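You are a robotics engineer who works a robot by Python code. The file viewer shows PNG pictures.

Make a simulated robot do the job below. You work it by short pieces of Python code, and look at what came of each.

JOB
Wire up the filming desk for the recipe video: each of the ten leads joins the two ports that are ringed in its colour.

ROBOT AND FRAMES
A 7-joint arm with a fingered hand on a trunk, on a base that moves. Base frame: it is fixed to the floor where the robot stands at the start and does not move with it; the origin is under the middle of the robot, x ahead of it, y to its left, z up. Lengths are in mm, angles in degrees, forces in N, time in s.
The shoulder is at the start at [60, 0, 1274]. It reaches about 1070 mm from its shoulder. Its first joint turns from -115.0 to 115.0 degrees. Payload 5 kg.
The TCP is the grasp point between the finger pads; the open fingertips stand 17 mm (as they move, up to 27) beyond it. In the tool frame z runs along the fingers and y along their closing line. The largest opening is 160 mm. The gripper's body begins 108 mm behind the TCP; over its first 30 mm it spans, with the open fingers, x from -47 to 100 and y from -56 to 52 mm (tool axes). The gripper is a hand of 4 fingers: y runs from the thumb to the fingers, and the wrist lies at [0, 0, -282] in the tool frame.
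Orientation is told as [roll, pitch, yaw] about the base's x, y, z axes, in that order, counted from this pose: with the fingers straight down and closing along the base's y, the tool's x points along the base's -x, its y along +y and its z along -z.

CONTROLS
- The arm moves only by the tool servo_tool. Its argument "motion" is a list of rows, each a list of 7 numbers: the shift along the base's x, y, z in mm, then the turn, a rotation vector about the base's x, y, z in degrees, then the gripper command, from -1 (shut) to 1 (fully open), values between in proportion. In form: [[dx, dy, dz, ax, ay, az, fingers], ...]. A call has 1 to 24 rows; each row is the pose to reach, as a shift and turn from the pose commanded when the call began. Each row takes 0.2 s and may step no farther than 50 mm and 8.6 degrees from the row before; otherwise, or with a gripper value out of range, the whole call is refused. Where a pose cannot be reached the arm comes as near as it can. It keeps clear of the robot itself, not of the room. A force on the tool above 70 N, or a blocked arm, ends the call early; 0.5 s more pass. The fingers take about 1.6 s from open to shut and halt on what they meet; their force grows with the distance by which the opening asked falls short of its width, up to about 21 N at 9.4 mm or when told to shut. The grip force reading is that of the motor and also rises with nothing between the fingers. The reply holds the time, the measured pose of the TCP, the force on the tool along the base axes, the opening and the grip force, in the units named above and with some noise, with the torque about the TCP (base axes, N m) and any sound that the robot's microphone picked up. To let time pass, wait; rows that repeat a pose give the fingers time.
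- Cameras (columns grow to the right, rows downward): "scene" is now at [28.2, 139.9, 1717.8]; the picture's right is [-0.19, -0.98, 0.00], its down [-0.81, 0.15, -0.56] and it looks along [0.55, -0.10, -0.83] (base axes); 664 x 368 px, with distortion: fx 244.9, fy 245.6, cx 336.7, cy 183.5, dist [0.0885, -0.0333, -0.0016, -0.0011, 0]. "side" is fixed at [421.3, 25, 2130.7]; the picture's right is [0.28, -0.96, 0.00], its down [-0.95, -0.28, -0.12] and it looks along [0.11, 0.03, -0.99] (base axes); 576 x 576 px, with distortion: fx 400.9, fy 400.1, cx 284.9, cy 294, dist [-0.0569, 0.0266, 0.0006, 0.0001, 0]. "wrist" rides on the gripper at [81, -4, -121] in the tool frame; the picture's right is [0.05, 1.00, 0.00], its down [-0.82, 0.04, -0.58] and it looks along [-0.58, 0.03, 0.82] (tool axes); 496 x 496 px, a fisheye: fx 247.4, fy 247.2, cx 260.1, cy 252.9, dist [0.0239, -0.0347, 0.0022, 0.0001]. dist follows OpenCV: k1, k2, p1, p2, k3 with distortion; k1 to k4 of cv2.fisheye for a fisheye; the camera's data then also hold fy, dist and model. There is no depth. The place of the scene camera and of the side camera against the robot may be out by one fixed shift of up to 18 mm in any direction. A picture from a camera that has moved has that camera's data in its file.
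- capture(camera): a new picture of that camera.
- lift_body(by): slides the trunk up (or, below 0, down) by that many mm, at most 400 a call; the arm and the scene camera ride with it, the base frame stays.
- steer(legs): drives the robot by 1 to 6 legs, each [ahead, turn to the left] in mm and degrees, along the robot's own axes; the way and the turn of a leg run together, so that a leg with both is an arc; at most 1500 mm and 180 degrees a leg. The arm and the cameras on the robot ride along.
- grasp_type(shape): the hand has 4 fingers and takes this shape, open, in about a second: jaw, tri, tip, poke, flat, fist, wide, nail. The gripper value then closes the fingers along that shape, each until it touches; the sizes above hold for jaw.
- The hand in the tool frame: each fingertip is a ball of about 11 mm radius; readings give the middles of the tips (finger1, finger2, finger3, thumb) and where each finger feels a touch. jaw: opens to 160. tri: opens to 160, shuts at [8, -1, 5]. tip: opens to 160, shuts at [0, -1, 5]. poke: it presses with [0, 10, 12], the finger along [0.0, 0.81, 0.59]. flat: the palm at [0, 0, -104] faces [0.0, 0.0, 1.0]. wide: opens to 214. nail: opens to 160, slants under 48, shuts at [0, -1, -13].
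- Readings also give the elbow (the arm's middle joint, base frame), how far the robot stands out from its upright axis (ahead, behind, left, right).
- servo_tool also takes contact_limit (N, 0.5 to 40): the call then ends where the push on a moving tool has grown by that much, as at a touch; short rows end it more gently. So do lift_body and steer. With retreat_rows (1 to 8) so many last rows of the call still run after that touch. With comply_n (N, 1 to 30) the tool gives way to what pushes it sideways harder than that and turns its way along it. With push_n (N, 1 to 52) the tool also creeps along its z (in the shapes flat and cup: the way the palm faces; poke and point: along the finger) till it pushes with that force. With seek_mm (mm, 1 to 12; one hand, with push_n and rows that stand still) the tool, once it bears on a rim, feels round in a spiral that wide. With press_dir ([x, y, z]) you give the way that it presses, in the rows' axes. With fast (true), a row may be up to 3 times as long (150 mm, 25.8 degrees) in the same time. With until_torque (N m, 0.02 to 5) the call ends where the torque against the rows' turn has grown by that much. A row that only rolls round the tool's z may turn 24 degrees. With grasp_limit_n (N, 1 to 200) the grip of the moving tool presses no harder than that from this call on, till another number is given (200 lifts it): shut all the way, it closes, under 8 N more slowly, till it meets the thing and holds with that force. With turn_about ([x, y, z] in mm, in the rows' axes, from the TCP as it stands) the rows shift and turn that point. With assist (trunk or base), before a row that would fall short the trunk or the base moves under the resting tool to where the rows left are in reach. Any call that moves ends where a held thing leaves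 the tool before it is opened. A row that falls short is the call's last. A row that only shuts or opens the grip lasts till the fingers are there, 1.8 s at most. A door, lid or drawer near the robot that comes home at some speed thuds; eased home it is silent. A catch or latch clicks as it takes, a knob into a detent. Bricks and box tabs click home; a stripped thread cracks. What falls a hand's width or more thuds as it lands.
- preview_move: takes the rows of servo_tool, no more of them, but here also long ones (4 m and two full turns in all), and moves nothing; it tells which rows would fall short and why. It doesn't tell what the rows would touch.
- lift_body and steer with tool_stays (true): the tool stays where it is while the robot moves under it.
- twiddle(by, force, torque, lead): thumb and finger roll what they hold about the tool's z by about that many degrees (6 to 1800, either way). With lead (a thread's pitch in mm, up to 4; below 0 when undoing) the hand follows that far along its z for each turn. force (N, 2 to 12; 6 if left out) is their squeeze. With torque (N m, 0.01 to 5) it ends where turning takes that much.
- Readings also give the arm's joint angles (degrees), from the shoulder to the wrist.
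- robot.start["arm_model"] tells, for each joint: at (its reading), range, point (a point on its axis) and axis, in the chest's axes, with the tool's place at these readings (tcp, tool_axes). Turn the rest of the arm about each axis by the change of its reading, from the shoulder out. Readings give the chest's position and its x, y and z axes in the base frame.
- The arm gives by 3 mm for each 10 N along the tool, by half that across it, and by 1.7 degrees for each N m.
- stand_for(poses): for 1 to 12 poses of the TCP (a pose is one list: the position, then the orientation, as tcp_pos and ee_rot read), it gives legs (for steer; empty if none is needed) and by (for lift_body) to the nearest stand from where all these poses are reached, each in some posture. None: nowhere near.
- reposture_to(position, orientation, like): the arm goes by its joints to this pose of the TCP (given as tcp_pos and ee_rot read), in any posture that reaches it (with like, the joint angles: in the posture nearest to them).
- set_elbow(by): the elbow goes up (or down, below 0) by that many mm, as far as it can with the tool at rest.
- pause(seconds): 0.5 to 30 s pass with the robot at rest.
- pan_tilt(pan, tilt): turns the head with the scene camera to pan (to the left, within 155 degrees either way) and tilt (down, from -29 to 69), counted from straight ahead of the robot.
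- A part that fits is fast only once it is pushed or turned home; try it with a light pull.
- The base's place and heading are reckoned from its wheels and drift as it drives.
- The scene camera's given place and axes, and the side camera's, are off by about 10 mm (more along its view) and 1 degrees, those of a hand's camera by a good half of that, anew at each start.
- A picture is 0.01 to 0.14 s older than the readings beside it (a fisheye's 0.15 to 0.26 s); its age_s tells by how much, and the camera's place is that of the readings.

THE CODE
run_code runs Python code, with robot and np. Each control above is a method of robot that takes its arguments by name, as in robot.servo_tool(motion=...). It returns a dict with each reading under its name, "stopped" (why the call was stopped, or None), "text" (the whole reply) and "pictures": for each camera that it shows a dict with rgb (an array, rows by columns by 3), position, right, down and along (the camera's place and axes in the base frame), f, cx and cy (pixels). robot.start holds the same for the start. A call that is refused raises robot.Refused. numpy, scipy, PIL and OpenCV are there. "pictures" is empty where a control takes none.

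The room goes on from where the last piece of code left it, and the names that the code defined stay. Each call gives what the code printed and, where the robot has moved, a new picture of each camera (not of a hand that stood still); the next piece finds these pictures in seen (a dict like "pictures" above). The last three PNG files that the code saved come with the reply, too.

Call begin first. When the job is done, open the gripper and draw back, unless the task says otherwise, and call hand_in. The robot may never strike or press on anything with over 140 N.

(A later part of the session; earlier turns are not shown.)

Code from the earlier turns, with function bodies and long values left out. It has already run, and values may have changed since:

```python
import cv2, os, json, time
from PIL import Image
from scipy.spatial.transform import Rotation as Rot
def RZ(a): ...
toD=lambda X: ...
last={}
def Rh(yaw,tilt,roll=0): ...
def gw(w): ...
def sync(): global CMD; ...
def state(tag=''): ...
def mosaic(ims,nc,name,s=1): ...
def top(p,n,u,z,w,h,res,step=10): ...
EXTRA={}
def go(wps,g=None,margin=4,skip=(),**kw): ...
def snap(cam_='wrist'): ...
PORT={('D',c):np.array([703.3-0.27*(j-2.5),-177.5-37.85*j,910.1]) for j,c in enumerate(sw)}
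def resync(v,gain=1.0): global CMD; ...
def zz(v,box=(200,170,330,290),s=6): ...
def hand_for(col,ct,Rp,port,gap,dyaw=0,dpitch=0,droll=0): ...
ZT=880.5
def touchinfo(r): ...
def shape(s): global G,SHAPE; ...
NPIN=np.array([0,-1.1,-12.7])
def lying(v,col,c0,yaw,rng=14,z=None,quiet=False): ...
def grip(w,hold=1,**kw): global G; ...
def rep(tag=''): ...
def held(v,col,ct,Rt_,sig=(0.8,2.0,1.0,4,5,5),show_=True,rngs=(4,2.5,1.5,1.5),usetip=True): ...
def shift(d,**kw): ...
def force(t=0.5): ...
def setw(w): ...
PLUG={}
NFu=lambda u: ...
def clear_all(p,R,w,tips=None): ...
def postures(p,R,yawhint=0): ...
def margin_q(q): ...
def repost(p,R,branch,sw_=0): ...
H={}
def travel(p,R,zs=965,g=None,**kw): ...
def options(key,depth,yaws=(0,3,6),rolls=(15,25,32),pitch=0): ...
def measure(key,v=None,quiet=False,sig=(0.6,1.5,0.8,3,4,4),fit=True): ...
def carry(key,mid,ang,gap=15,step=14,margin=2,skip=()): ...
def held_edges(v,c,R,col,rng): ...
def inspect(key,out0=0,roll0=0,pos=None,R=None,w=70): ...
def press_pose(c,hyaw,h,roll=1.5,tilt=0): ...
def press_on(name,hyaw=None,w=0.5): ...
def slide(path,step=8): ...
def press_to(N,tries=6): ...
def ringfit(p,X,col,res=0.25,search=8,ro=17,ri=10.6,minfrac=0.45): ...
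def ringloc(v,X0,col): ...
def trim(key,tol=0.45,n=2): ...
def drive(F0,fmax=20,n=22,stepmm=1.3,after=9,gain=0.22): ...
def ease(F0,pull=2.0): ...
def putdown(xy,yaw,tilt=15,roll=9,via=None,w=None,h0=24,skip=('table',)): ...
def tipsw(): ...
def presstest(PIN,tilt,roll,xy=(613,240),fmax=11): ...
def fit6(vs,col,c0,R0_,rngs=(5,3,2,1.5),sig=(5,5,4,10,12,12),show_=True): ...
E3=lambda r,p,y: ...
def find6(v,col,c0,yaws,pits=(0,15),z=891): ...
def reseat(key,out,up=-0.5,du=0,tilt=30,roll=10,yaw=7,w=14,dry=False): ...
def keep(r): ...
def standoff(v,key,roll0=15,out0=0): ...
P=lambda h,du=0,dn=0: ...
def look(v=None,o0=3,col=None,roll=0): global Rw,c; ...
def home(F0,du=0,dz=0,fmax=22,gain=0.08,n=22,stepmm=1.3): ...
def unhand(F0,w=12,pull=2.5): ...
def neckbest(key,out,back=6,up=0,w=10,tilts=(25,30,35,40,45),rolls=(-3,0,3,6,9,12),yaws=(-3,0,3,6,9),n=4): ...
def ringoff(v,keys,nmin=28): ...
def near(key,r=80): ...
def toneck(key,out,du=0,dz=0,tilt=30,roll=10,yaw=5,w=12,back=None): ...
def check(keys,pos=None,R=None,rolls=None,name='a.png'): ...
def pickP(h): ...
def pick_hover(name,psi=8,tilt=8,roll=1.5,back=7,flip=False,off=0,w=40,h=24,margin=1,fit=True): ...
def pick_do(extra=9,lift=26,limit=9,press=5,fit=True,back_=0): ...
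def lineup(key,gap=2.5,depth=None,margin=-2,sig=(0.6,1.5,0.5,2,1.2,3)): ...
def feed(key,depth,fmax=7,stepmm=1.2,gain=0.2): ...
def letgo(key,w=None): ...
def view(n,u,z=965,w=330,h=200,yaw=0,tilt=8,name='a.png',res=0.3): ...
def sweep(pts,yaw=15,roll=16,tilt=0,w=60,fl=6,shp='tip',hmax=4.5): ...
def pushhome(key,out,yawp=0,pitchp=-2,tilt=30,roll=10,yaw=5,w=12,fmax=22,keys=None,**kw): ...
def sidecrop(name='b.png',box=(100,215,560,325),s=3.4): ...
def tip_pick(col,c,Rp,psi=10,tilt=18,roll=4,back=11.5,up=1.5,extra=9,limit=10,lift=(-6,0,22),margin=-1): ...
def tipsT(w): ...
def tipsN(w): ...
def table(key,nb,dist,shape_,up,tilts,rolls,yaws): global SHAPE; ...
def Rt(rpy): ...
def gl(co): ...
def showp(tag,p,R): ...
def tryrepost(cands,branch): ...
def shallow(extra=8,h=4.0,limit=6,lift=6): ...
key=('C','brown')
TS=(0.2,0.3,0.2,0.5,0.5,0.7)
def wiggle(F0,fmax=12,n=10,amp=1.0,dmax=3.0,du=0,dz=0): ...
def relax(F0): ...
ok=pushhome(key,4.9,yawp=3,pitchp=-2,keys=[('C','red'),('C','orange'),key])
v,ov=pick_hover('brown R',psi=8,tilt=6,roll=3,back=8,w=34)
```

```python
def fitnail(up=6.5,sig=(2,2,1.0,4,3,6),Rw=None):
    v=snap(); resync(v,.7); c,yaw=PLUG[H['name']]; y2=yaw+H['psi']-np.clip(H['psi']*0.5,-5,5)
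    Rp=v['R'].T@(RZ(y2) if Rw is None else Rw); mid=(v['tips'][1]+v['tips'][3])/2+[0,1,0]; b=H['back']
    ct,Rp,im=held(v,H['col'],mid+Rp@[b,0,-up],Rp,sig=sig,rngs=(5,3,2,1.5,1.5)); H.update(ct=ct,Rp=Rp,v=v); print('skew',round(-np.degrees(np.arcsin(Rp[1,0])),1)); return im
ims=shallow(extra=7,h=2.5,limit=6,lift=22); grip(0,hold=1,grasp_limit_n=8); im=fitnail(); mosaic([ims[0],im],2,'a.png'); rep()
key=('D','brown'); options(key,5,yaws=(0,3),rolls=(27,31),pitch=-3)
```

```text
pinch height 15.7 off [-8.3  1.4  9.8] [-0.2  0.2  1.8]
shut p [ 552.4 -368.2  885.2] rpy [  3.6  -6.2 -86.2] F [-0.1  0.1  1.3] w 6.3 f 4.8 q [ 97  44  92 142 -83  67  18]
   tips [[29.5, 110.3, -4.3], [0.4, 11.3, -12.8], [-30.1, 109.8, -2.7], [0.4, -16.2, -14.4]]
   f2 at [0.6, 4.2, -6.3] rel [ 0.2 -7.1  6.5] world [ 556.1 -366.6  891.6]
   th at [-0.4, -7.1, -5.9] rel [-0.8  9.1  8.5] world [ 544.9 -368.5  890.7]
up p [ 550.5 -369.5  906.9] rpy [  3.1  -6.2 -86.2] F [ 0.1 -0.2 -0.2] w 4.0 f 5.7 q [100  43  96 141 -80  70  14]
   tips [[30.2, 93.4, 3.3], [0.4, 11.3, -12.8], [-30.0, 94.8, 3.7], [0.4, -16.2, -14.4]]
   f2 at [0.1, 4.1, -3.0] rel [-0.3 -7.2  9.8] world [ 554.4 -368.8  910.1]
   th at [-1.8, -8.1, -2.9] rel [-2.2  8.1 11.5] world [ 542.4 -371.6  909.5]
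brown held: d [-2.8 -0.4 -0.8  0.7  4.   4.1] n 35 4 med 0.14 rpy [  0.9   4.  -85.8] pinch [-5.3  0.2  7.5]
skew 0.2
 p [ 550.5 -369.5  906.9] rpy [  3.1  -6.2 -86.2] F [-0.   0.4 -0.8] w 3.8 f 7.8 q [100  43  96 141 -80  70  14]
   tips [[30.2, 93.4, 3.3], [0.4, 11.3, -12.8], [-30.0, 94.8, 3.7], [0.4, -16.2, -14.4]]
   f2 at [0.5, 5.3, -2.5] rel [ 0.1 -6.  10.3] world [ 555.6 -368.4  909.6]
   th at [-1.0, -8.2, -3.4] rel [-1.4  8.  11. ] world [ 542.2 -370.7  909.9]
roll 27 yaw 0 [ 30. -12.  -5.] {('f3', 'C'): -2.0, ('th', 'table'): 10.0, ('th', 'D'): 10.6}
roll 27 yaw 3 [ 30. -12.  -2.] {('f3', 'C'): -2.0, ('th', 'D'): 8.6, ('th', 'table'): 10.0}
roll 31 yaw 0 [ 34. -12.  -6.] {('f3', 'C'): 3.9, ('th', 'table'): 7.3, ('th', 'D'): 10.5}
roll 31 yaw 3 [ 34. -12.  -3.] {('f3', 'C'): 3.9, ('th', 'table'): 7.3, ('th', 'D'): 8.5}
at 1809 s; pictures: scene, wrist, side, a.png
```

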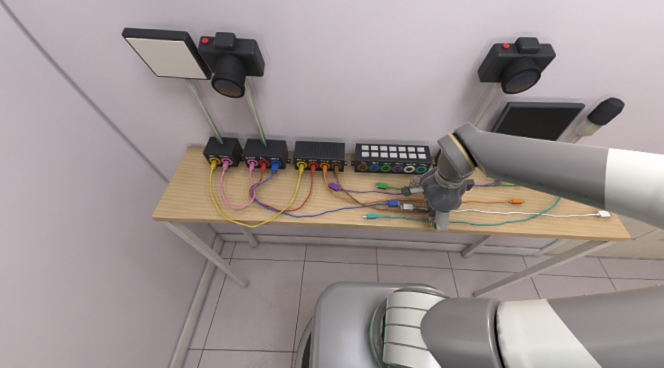

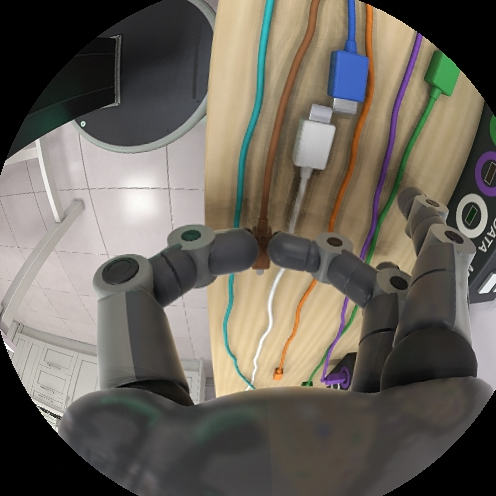

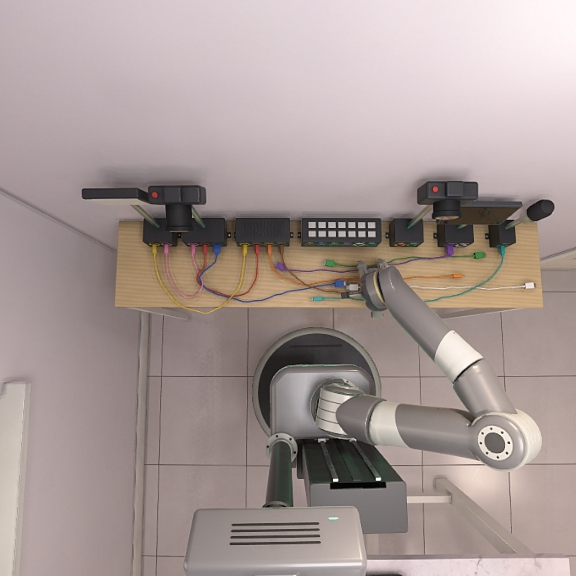

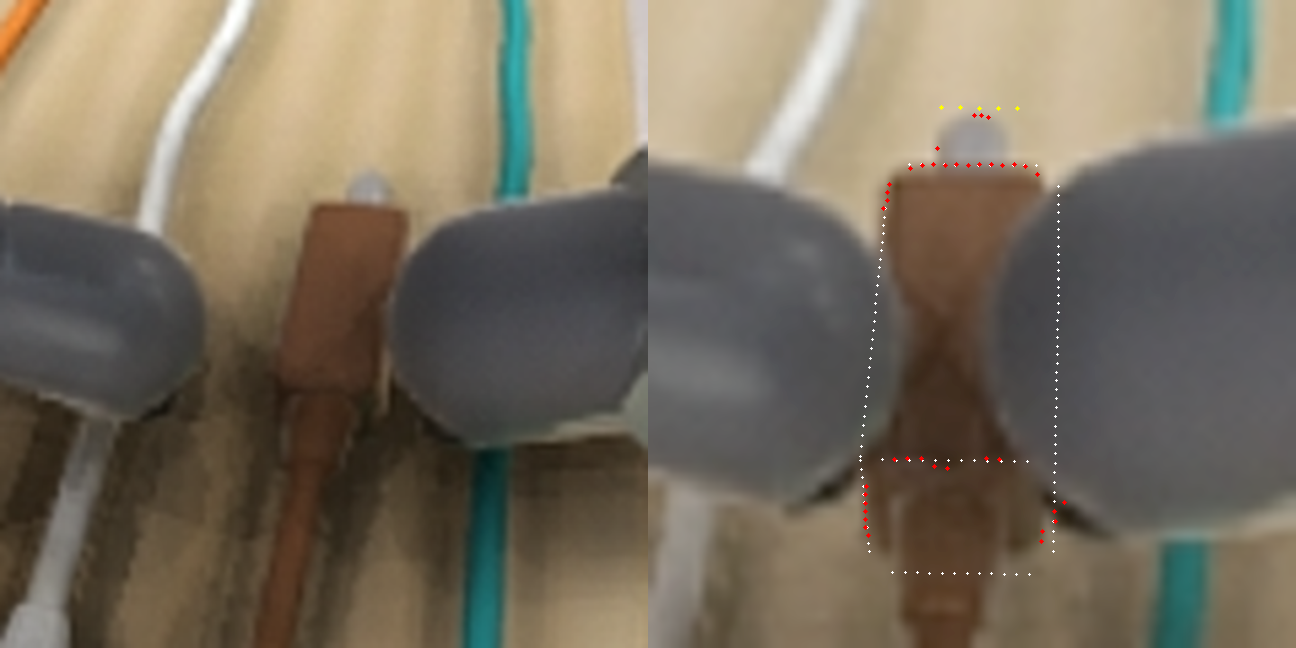

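```python
R=Rh(-88,5,9); m=np.array([557,-366,ZT+26]); go([(m-R@NPIN,R)],step=4,astep=2,margin=None)
r=shift([0,0,-12],step=1.5,contact_limit=1.5); touchinfo(r); v=snap(); print((v['tcp']+v['R']@NPIN-[0,0,ZT]).round(1)); grip(16,hold=1); sync(); shift([0,0,30],step=8); v=snap(); resync(v,.8)
go([((560,-400,965),Rh(-30,4,8))],margin=2)
v0,v1=sweep([(548,-435),(579,-432),(583,-385)])
v=view(590,-340,w=300,h=200,res=0.25)
```

```text
f2 at [-1.4, 5.5, -3.4] rel [-1.8 -6.4  7.6] world [ 565.4 -367.3  889.8]
   th at [-0.4, -7.2, -1.4] rel [-0.8  9.  13. ] world [ 553.1 -367.1  885.8]
[ 557.1 -366.    17.5]
thumb down at 2.4
   th at [-0.5, -48.2, 17.8] rel [-0.6 -6.2 13.6] world [ 550.6 -433.9  880.6]
swept p [ 570.  -344.9  911. ] rpy [15.8  0.1 14.7] F [ 0.2 -0.4 -0.1] w 59.8 f 0.0 q [  95   63   93  128  -76   86 -103]
at 1838 s; pictures: scene, wrist, side, a.png
```

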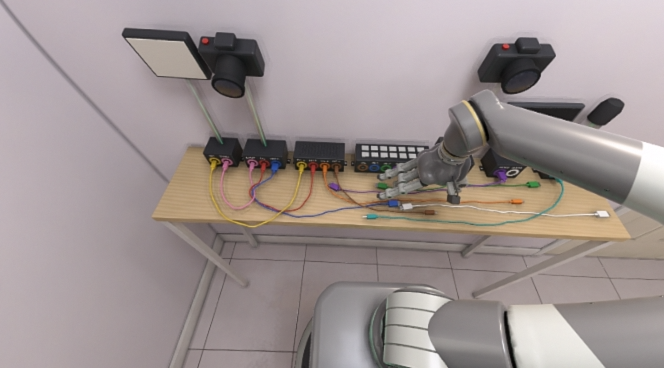

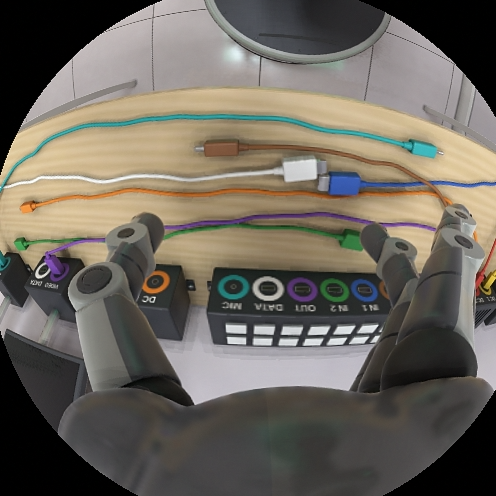

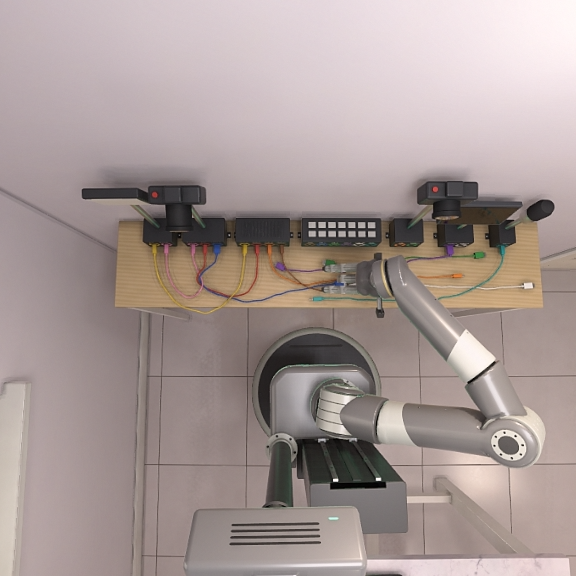

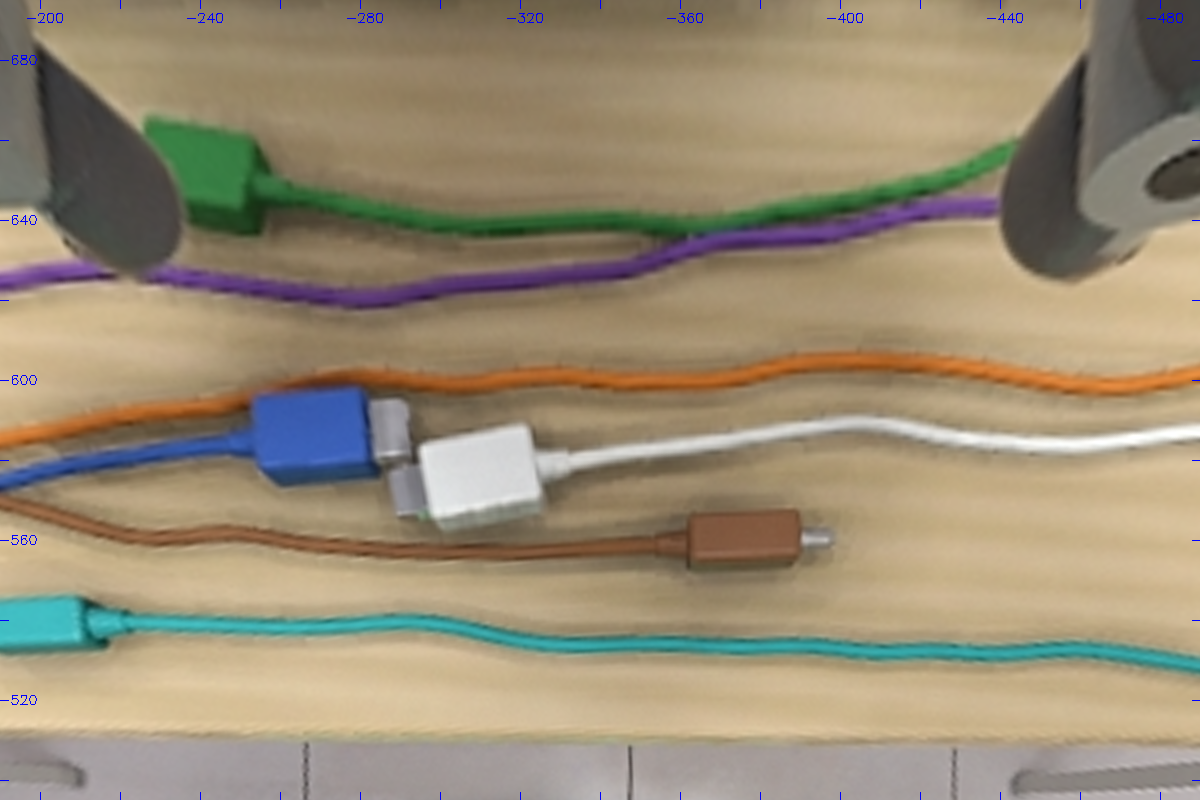

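```python
PLUG['brown R']=(np.array([559.5,-375,886.3]),-89.)
go([((565,-370,975),Rh(-40,6,2))],margin=2,g=gw(60)); shape('nail'); setw(36)
v,ov=pick_hover('brown R',psi=5,tilt=6,roll=1.5,back=8,w=34,off=0.5)
ims=pick_do(extra=6,lift=26); mosaic([cv2.resize(ov,(648,648))]+ims,3,'a.png',0.8); rep()
```

```text
brown lying at [ 559.3 -375.8  886.4] yaw -87.3 cover 0.79 n 32 med 0.19
hover p [ 560.9 -369.4  902.6] rpy [  1.1  -5.9 -84.1] F [ 0.1 -0.1 -0.3] w 34.9 f 0.1 q [ 96  43  93 138 -79  71  12]
{('f3', 'D'): 3.2}
down: pinch height 12.6 off [-7.9  0.2  6.7]
lifted p [ 561.4 -370.   905.2] rpy [  1.3  -6.3 -82.4] F [-0.1  0.3 -0.1] w 6.2 f 9.1 q [ 97  42  94 139 -79  70  10]
brown held: d [-0.8  0.4 -0.6  2.8  2.2 -0.4] n 39 4 med 0.26 rpy [  1.8   1.9 -85.1] pinch [-7.2 -0.4  6.2]
skew 3.1
 p [ 561.4 -370.   905.2] rpy [  1.3  -6.3 -82.4] F [-0.1  0.3 -0.1] w 6.2 f 9.1 q [ 97  42  94 139 -79  70  10]
   tips [[30.0, 95.2, 5.2], [0.4, 11.4, -12.5], [-29.7, 101.8, 1.8], [0.4, -16.8, -14.2]]
   f2 at [0.9, 4.5, -11.3] rel [ 0.5 -6.9  1.2] world [ 565.3 -367.3  916.4]
   th at [1.1, -7.7, -10.5] rel [0.7 9.1 3.7] world [ 553.3 -368.8  915.3]
at 1857 s; pictures: scene, wrist, side, a.png
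```

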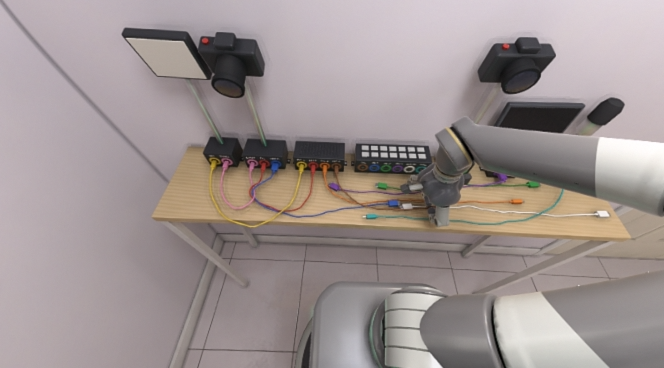

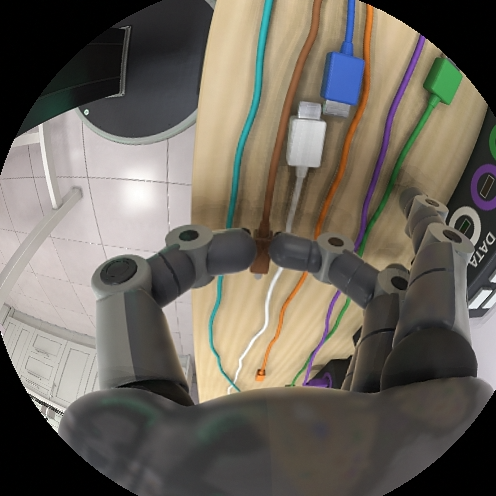

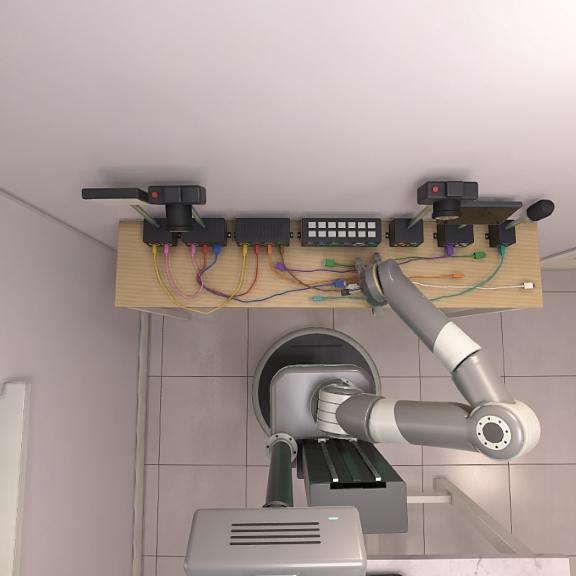

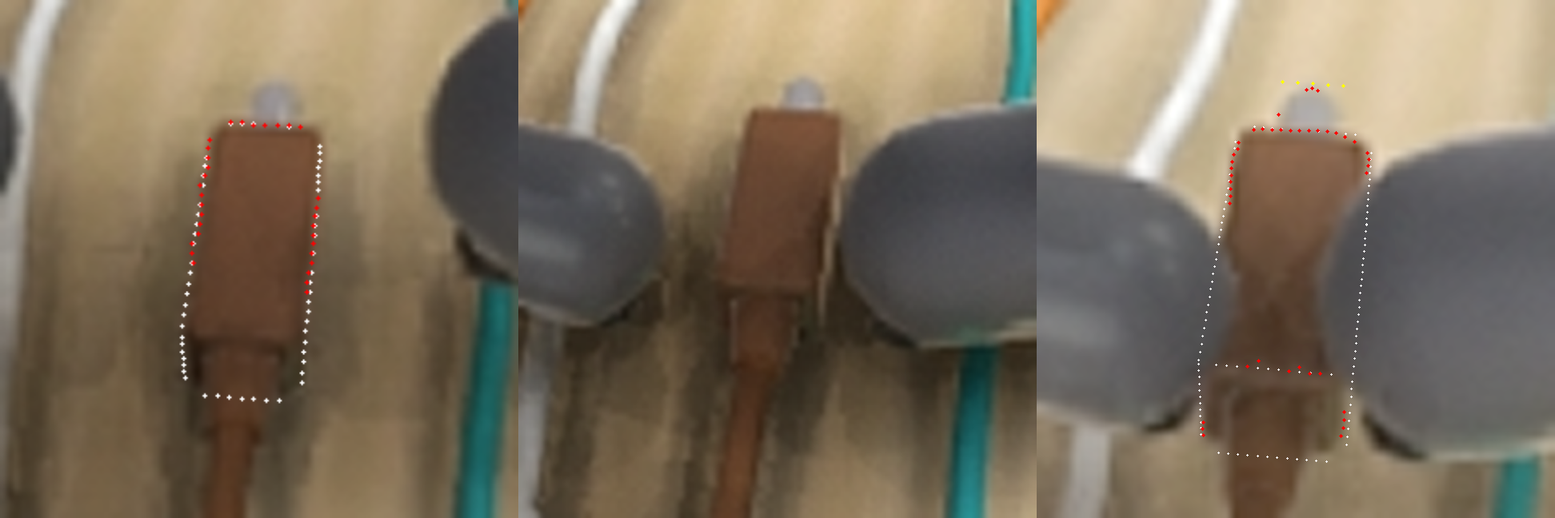

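```python
EXTRA['loosegreen']=([638,-256,880],[664,-214,892.5])
ang=dict(dyaw=2,dpitch=-3,droll=31); H['ang']=ang; H['X']=PORT[key].copy()
for gap in (14,10,6,-5):
    p,R=hand_for('brown',H['ct'],H['Rp'],PORT[key],gap,**ang); print(gap,clear_all(p,R,6.2))
p,R=hand_for('brown',H['ct'],H['Rp'],PORT[key],8,**ang)
go([((560,-350,955),Rh(-78,6,6)),((590,-305,965),Rh(-50,6,10)),((625,-245,960),Rh(-22,8,16)),((650,-195,945),Rh(-3,10,26))],step=9,astep=4,margin=4,contact_limit=3); state(); sidecrop()
go([(p+[-6,0,22],R),(p,R)],step=6,astep=4,margin=0.5,contact_limit=3); state('pre')
v,X,e,im=measure(key,sig=TS); resync(v,.7); mosaic([np.clip(im*1.4,0,255).astype(np.uint8)],1,'a.png')
```

```text
14 {('th', 'loosegreen'): -4.5, ('th', 'table'): 7.5}
10 {('th', 'loosegreen'): -4.1, ('th', 'table'): 7.5}
6 {('th', 'loosegreen'): -2.2, ('th', 'table'): 7.5, ('f3', 'C'): 10.5}
-5 {('f3', 'C'): 3.8, ('th', 'loosegreen'): 6.5, ('th', 'table'): 7.5, ('th', 'D'): 9.0}
 p [ 650.2 -195.4  944.8] rpy [ 26.  -10.   -3.2] F [ 1.   0.  -0.2] w 6.2 f 9.3 q [ 83  68  99 132 -75  65 -61]
Traceback (most recent call last):
  File "code251", line 7, in <module>
    go([(p+[-6,0,22],R),(p,R)],step=6,astep=4,margin=0.5,contact_limit=3); state('pre')
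    ~~^^^^^^^^^^^^^^^^^^^^^^^^^^^^^^^^^^^^^^^^^^^^^^^^^^^^^^^^^^^^^^^^^^^
  File "code19", line 36, in go
    if c[0]<margin: raise RuntimeError(f'clearance {c} at {p.round(0)} {rpy_of(R).round(0)}')
                    ^^^^^^^^^^^^^^^^^^^^^^^^^^^^^^^^^^^^^^^^^^^^^^^^^^^^^^^^^^^^^^^^^^^^^^^^^
RuntimeError: clearance (-3.3, 'th', 'loosegreen') at [ 669. -174.  903.] [ 31. -12.   0.]
at 1868 s; pictures: scene, wrist, side, b.png
```

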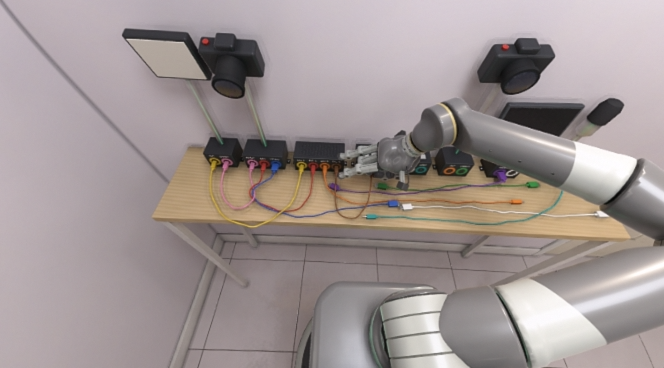

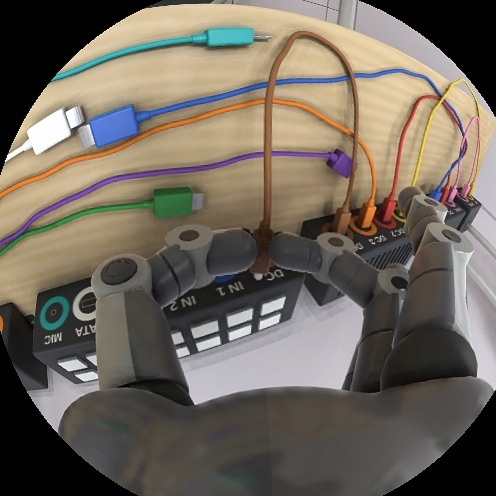

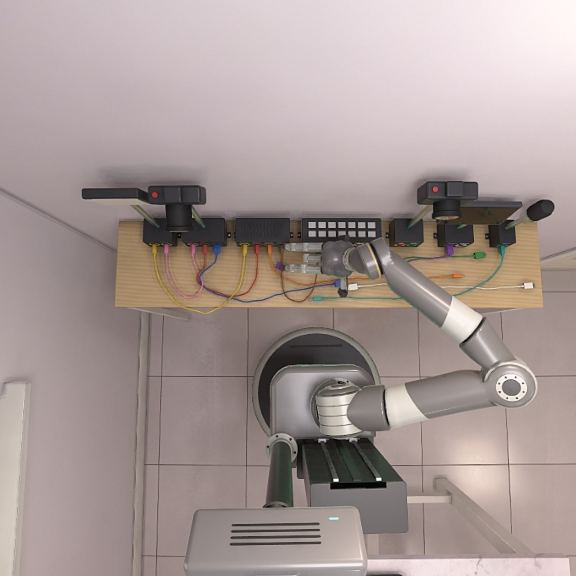

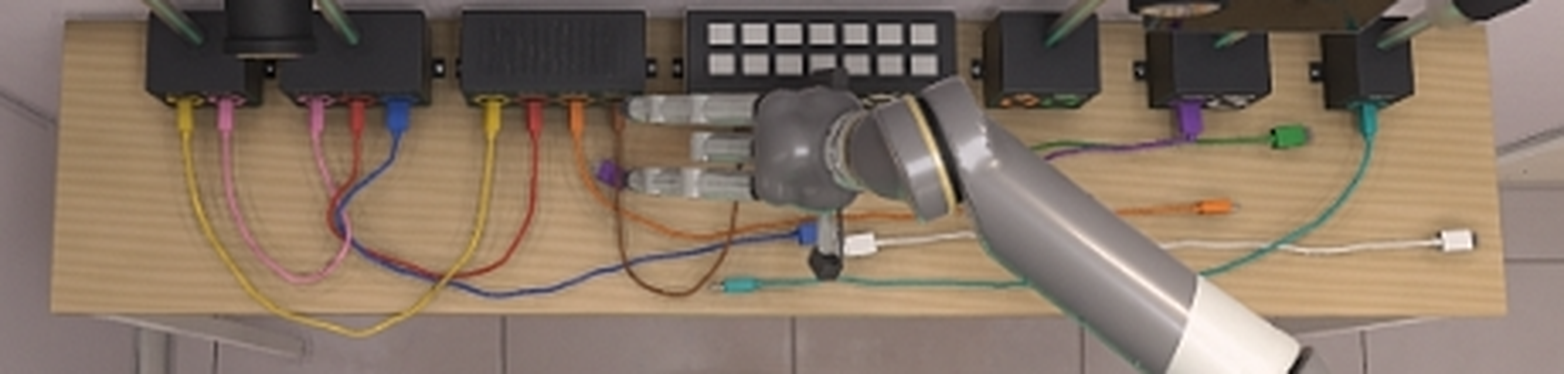

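```python
EXTRA.pop('loosegreen')
p,R=hand_for('brown',H['ct'],H['Rp'],PORT[key],12,**ang); go([(p+[0,0,12],R)],step=6,astep=4,margin=0.5,contact_limit=3)
v,X,e,im=measure(key,sig=TS); resync(v,.7)
p,R=hand_for('brown',H['ct'],H['Rp'],X,4.5,**ang); go([(p+[0,0,8],R),(p,R)],step=3,margin=0.5,contact_limit=2.5); state('pre')
ims=lineup(key,gap=2.5,depth=6,margin=-1,sig=TS); mosaic([np.clip(x*1.4,0,255).astype(np.uint8) for x in [im]+ims],3,'a.png',0.8)
```

```text
brown held: d [ 0.   0.2  0.   0.1 -0.   0.1] n 27 1 med 0.37 rpy [30.9 -2.9  1.6] pinch [-7.2 -0.6  6.2]
ring [ 704.3 -176.2  909.9] Xr [ 703.6 -176.5  910.3] n 37
tip-port [-12.5   0.1  11.4]
pre p [ 672.5 -173.9  904.2] rpy [ 30.7 -11.9  -0.1] F [-0.1  0.4  0.1] w 6.2 f 9.2 q [ 78  74  92 130 -78  59 -64]
brown held: d [ 0.   0.   0.1 -0.  -0.1  0.1] n 26 0 med 0.33 rpy [31.  -3.5  1.6] pinch [-7.2 -0.6  6.1]
ring [ 704.3 -177.7  911.1] Xr [ 704.8 -177.4  910.8] n 47
tip-port [-4.1  0.2 -0.1]
at depth 6 [ 31. -11.  -0.] {('f3', 'C'): 3.9, ('th', 'D'): 8.0, ('th', 'table'): 8.3}
brown held: d [ 0.   0.1  0.   0.1 -0.1 -0.3] n 27 0 med 0.3 rpy [31.1 -3.   1.3] pinch [-7.3 -0.7  6.1]
ring [ 704.3 -177.   910.2] Xr [ 705.4 -176.4  909.5] n 28
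tip-port [-2.8 -0.4  0.2]
at 1874 s; pictures: scene, wrist, side, a.png
```

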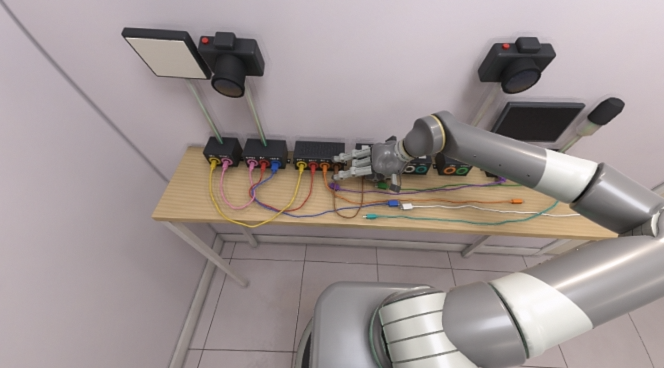

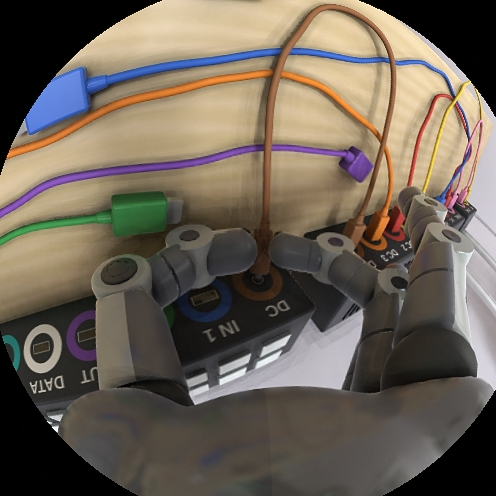

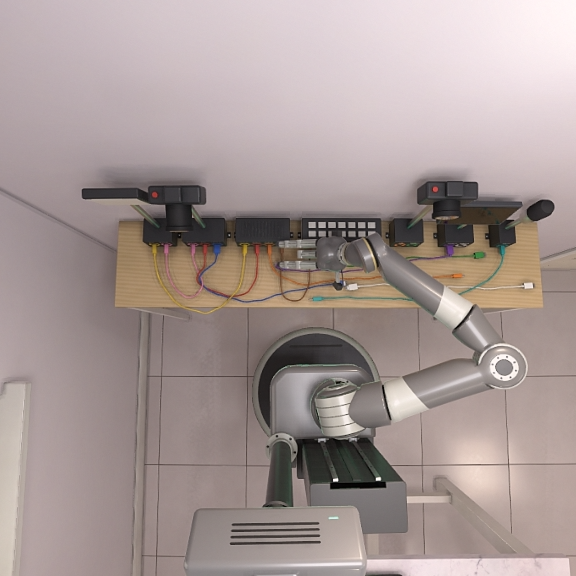

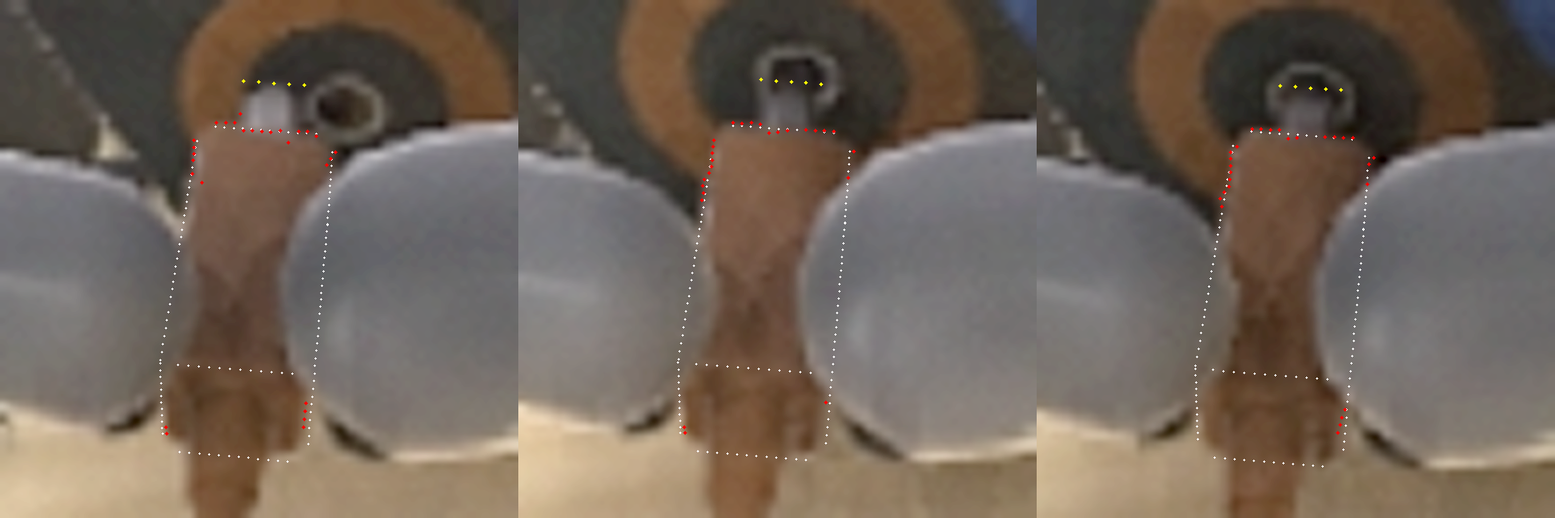

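```python
print(toD(last['elbow']).round(0))
im=feed(key,5.5); F0=H['F0']; d0=H['d']
if d0<4.6:
    grip(0,hold=1,grasp_limit_n=15); wiggle(F0,fmax=11,dmax=5.0-d0,du=-0.3)
v=snap(); rep(); mosaic([np.clip(zz(v,(215,205,305,295),7)*1.5,0,255).astype(np.uint8)],1,'a.png')
```

```text
[ 352. -594. 1196.]
-2.0:(-0.8,0.2,-0.2) -1.3:(-2.0,-0.1,-0.3) -0.7:(-3.2,0.1,-0.5) 0.3:(-3.8,-0.7,-0.1) 1.6:(-3.6,-0.7,0.3) 2.6:(-4.1,-1.5,0.4) 3.9:(-3.9,-0.4,0.5) 4.6:(-4.9,-1.3,1.5) 5.8:(-4.9,-0.2,2.5)
brown held: d [-0.  -0.8 -0.  -0.9 -0.   0.6] n 9 0 med 0.68 rpy [30.1 -3.3  2. ] pinch [-6.8  0.3  6.5]
ring not seen
tip-port [ 6.2 -1.9  2.2]
 p [ 682.9 -174.9  905.9] rpy [ 30.8 -11.5   0. ] F [-4.9 -0.7  2.4] w 5.9 f 9.3 q [ 77  74  91 128 -78  60 -65]
   tips [[30.0, 95.2, 5.2], [-0.5, 11.6, -13.1], [-29.0, 102.9, 2.1], [0.4, -16.8, -14.2]]
   f2 at [-0.8, 3.5, -4.4] rel [-0.3 -8.1  8.7] world [ 682.6 -174.1  911.5]
   th at [-0.8, -8.3, -3.8] rel [-1.2  8.5 10.4] world [ 683.9 -183.9  905.1]
at 1884 s; pictures: scene, wrist, side, a.png
```

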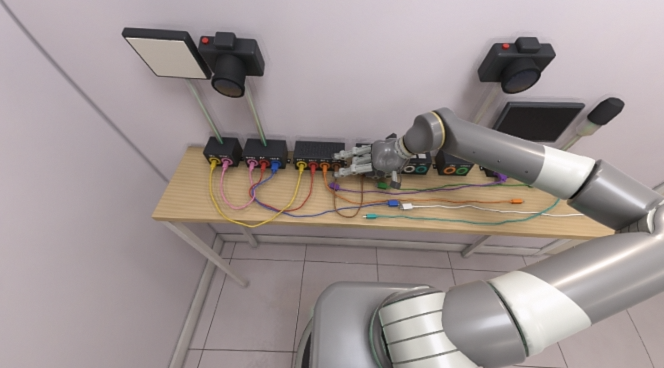

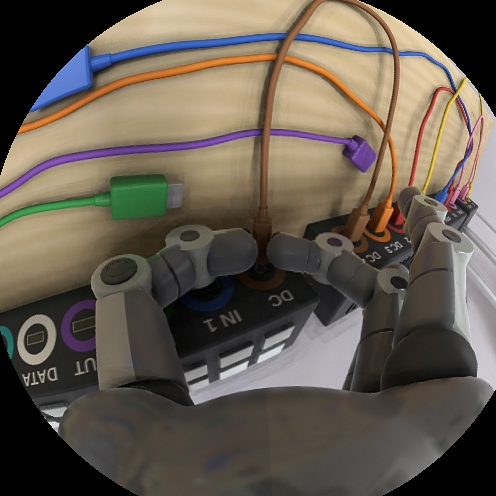

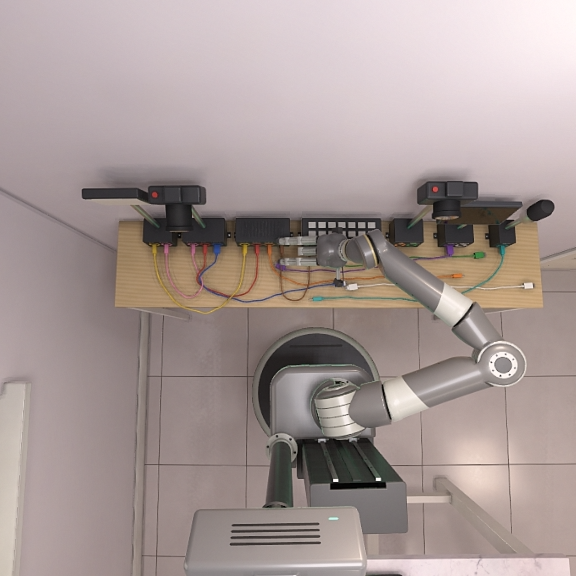

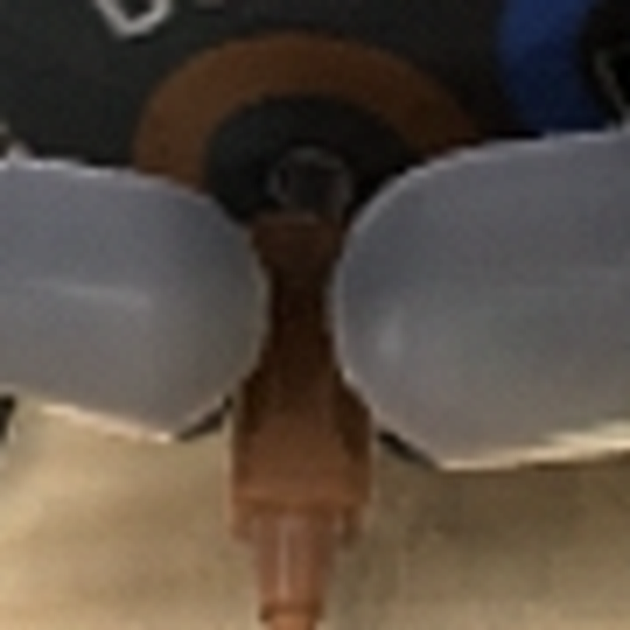

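```python
shift([-9,0,0],step=2); shift([-6,0,14],step=4); v=snap(); rep(); a_=zz(v,(205,190,315,300),5)
go([((640,-200,930),Rh(-5,6,18)),((595,-250,930),Rh(-35,4,10)),((560,-320,925),Rh(-72,3,9)),((560,-362,920),Rh(-86,3,9))],step=9,astep=4,margin=2); v=snap(); resync(v,.7); rep()
mosaic([a_,zz(v,(205,190,315,300),5)],2,'a.png'); Image.fromarray(top(v,565,-330,884,200,110,0.2,10)).save('b.png')
```

```text
p [ 669.8 -176.   918.6] rpy [ 30.8 -11.5  -0.1] F [ 0.   0.2 -0.2] w 5.0 f 8.9 q [ 79  72  94 129 -76  60 -65]
   tips [[30.0, 95.2, 5.2], [0.2, 11.0, -11.4], [-29.0, 102.9, 2.1], [0.4, -16.8, -14.2]]
   f2 at [0.0, 3.3, -3.9] rel [-0.2 -7.7  7.5] world [ 668.8 -175.1  923.5]
   th at [0.0, -8.2, -3.5] rel [-0.4  8.6 10.7] world [ 670.  -184.8  917.4]
 p [ 560.3 -362.7  920.7] rpy [  9.   -3.3 -85.8] F [ 0.2 -0.1 -0.1] w 4.0 f 8.8 q [106  46 102 143 -79  66  14]
   tips [[30.0, 95.2, 5.2], [-0.5, 12.4, -12.2], [-29.0, 102.9, 2.1], [0.1, -16.0, -13.6]]
   f2 at [-0.3, 3.9, -4.0] rel [ 0.2 -8.5  8.2] world [ 563.5 -362.5  925.3]
   th at [0.1, -7.8, -1.8] rel [ 0.   8.2 11.8] world [ 552.3 -363.1  921.3]
at 1894 s; pictures: scene, wrist, side, a.png, b.png
```

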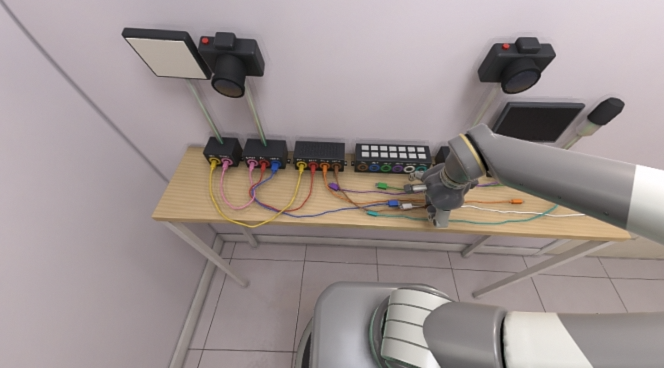

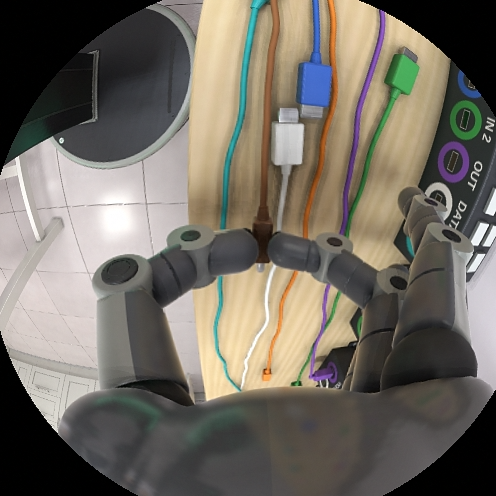

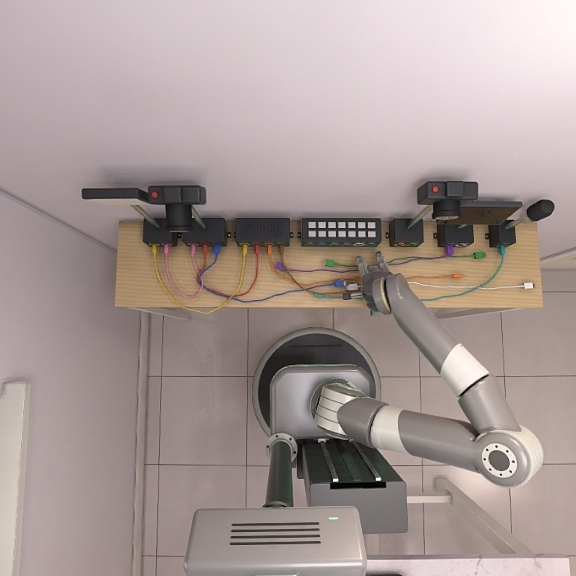

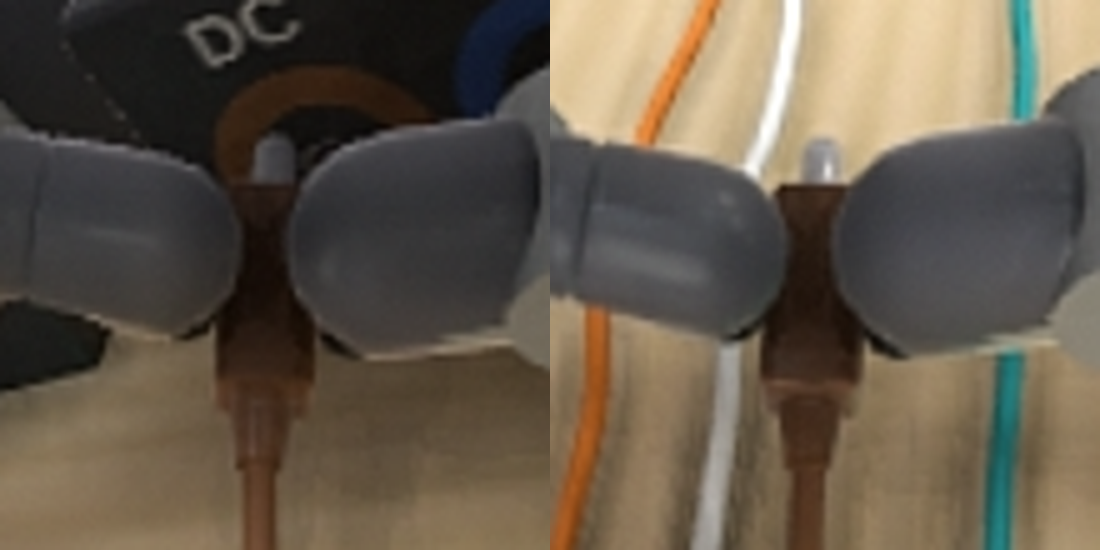

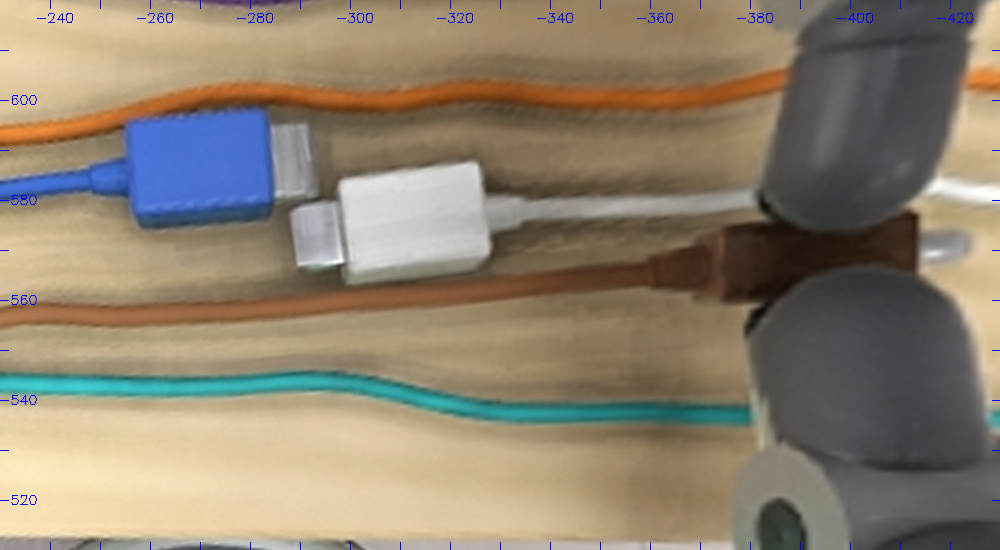

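```python
cw_,yw_,ov=lying(v,'white',(575,-312),98); PLUG['white L']=(cw_,yw_)
mid=(v['tips'][1]+v['tips'][3])/2+[0,1,0]; ims=[cv2.resize(ov,(648,648))]; res=[]
for pit in (-5,-18):
    Rp=v['R'].T@E3(9,pit,-87); ct,Rp,im=held(v,'brown',mid+Rp@[1,0,-10],Rp,sig=(3,1.5,1.5,4,6,4),rngs=(5,3,2,1.5,1.5)); ims.append(im); res.append((ct,Rp))
mosaic(ims,3,'a.png',0.8)
```

```text
white lying at [ 575.1 -310.8  886.5] yaw 98.4 cover 0.85 n 43 med 0.5
brown held: d [-0.8 -0.4 -2.2  0.2  0.9  0.8] n 54 10 med 0.37 rpy [  9.1  -4.2 -86. ] pinch [-0.3  0.4 12.2]
brown held: d [-1.7  0.4 -0.1  1.8 -2.3  3.1] n 33 7 med 0.16 rpy [  9.9 -20.8 -84.1] pinch [ 0.6 -0.4 10.1]
at 1894 s; pictures: a.png
```

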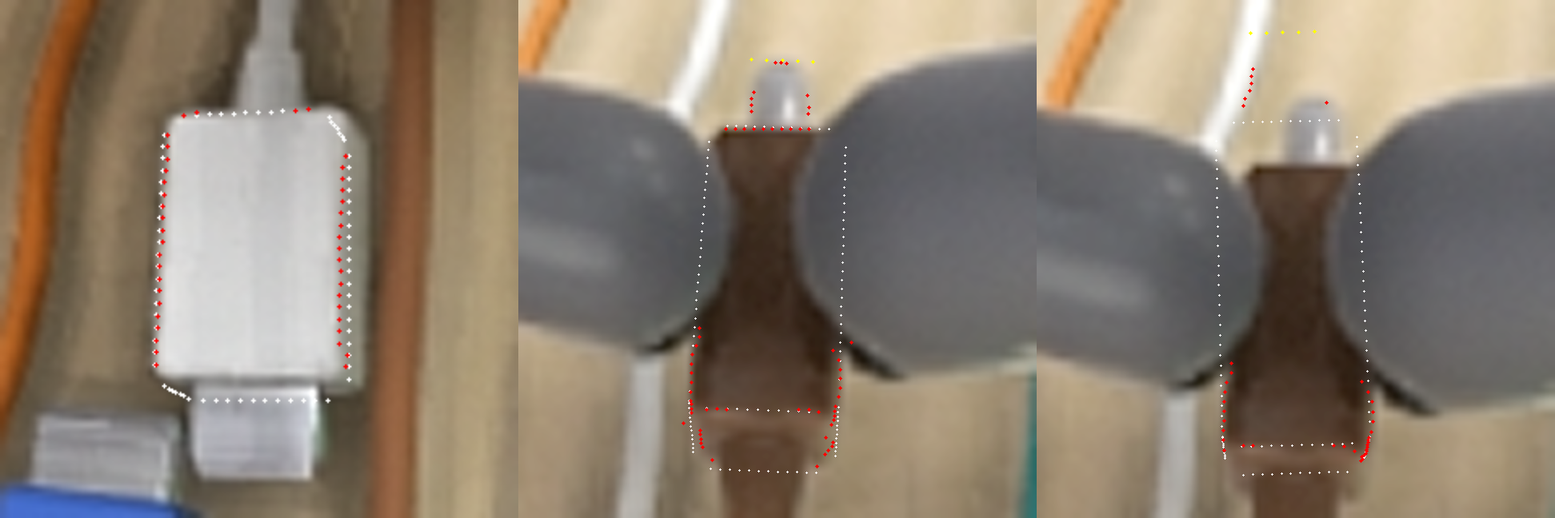

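```python
H['ct'],H['Rp']=res[0]
def onto(cp,R,zc,via=(),h0=16):
    "lay the held plug on a pedestal at cp; zc: height of its middle when it rests"
    p=np.array([cp[0],cp[1],ZT+zc])-R@H['ct']; print('plug rpy',Rot.from_matrix(R@H['Rp']).as_euler('xyz',degrees=True).round(1),clear_all(p,R,last['grip_width']))
    go(list(via)+[(p+[0,0,h0],R)],step=8,astep=4,margin=1); v=snap(); resync(v,.8)
    go([(p+[0,0,6],R)],step=4,margin=None,check=False); v=snap(); resync(v,.5); go([(p+[0,0,4],R)],step=4,margin=None,check=False); F0=force(); log=[]
    for k in range(9):
        shift([0,0,-1.3]); F=force()-F0; v=snap(); cw=v['tcp']+v['R']@H['ct']; log.append(f'{cw[2]-ZT:.1f}:{F[2]:.1f}')
        if F[2]>0.7 or cw[2]-ZT<zc-1.2: break
    print(' '.join(log),cw.round(1)); return v
def release(w):
    grip(w-6,hold=1); v1=snap(); grip(w,hold=1); shift([0,0,10],step=3); shift([0,0,22],step=8); force(); v2=snap(); resync(v2,.8); return v1,v2
v0=onto((574.3,-309),Rh(-81,0,6),17.9); mosaic([zz(v0,(190,160,330,300),5)],1,'a.png'); rep()
```

```text
plug rpy [  6.1  -1.2 -81.3] {('f3', 'D'): 9.2}
20.4:0.7 [ 574.6 -308.6  900.9]
 p [ 576.2 -307.9  900.8] rpy [  6.3   0.  -81.1] F [0.3 0.3 0.8] w 4.1 f 8.8 q [ 93  47  96 141 -78  65  17]
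   tips [[30.0, 95.2, 5.2], [-0.5, 12.4, -12.2], [-29.0, 102.9, 2.1], [0.1, -16.0, -13.6]]
   f2 at [0.5, 3.6, -3.0] rel [ 1.  -8.8  9.2] world [ 579.3 -306.9  904.2]
   th at [0.1, -8.5, -1.8] rel [ 0.   7.5 11.8] world [ 567.6 -309.2  901.7]
at 1901 s; pictures: scene, wrist, side, a.png
```

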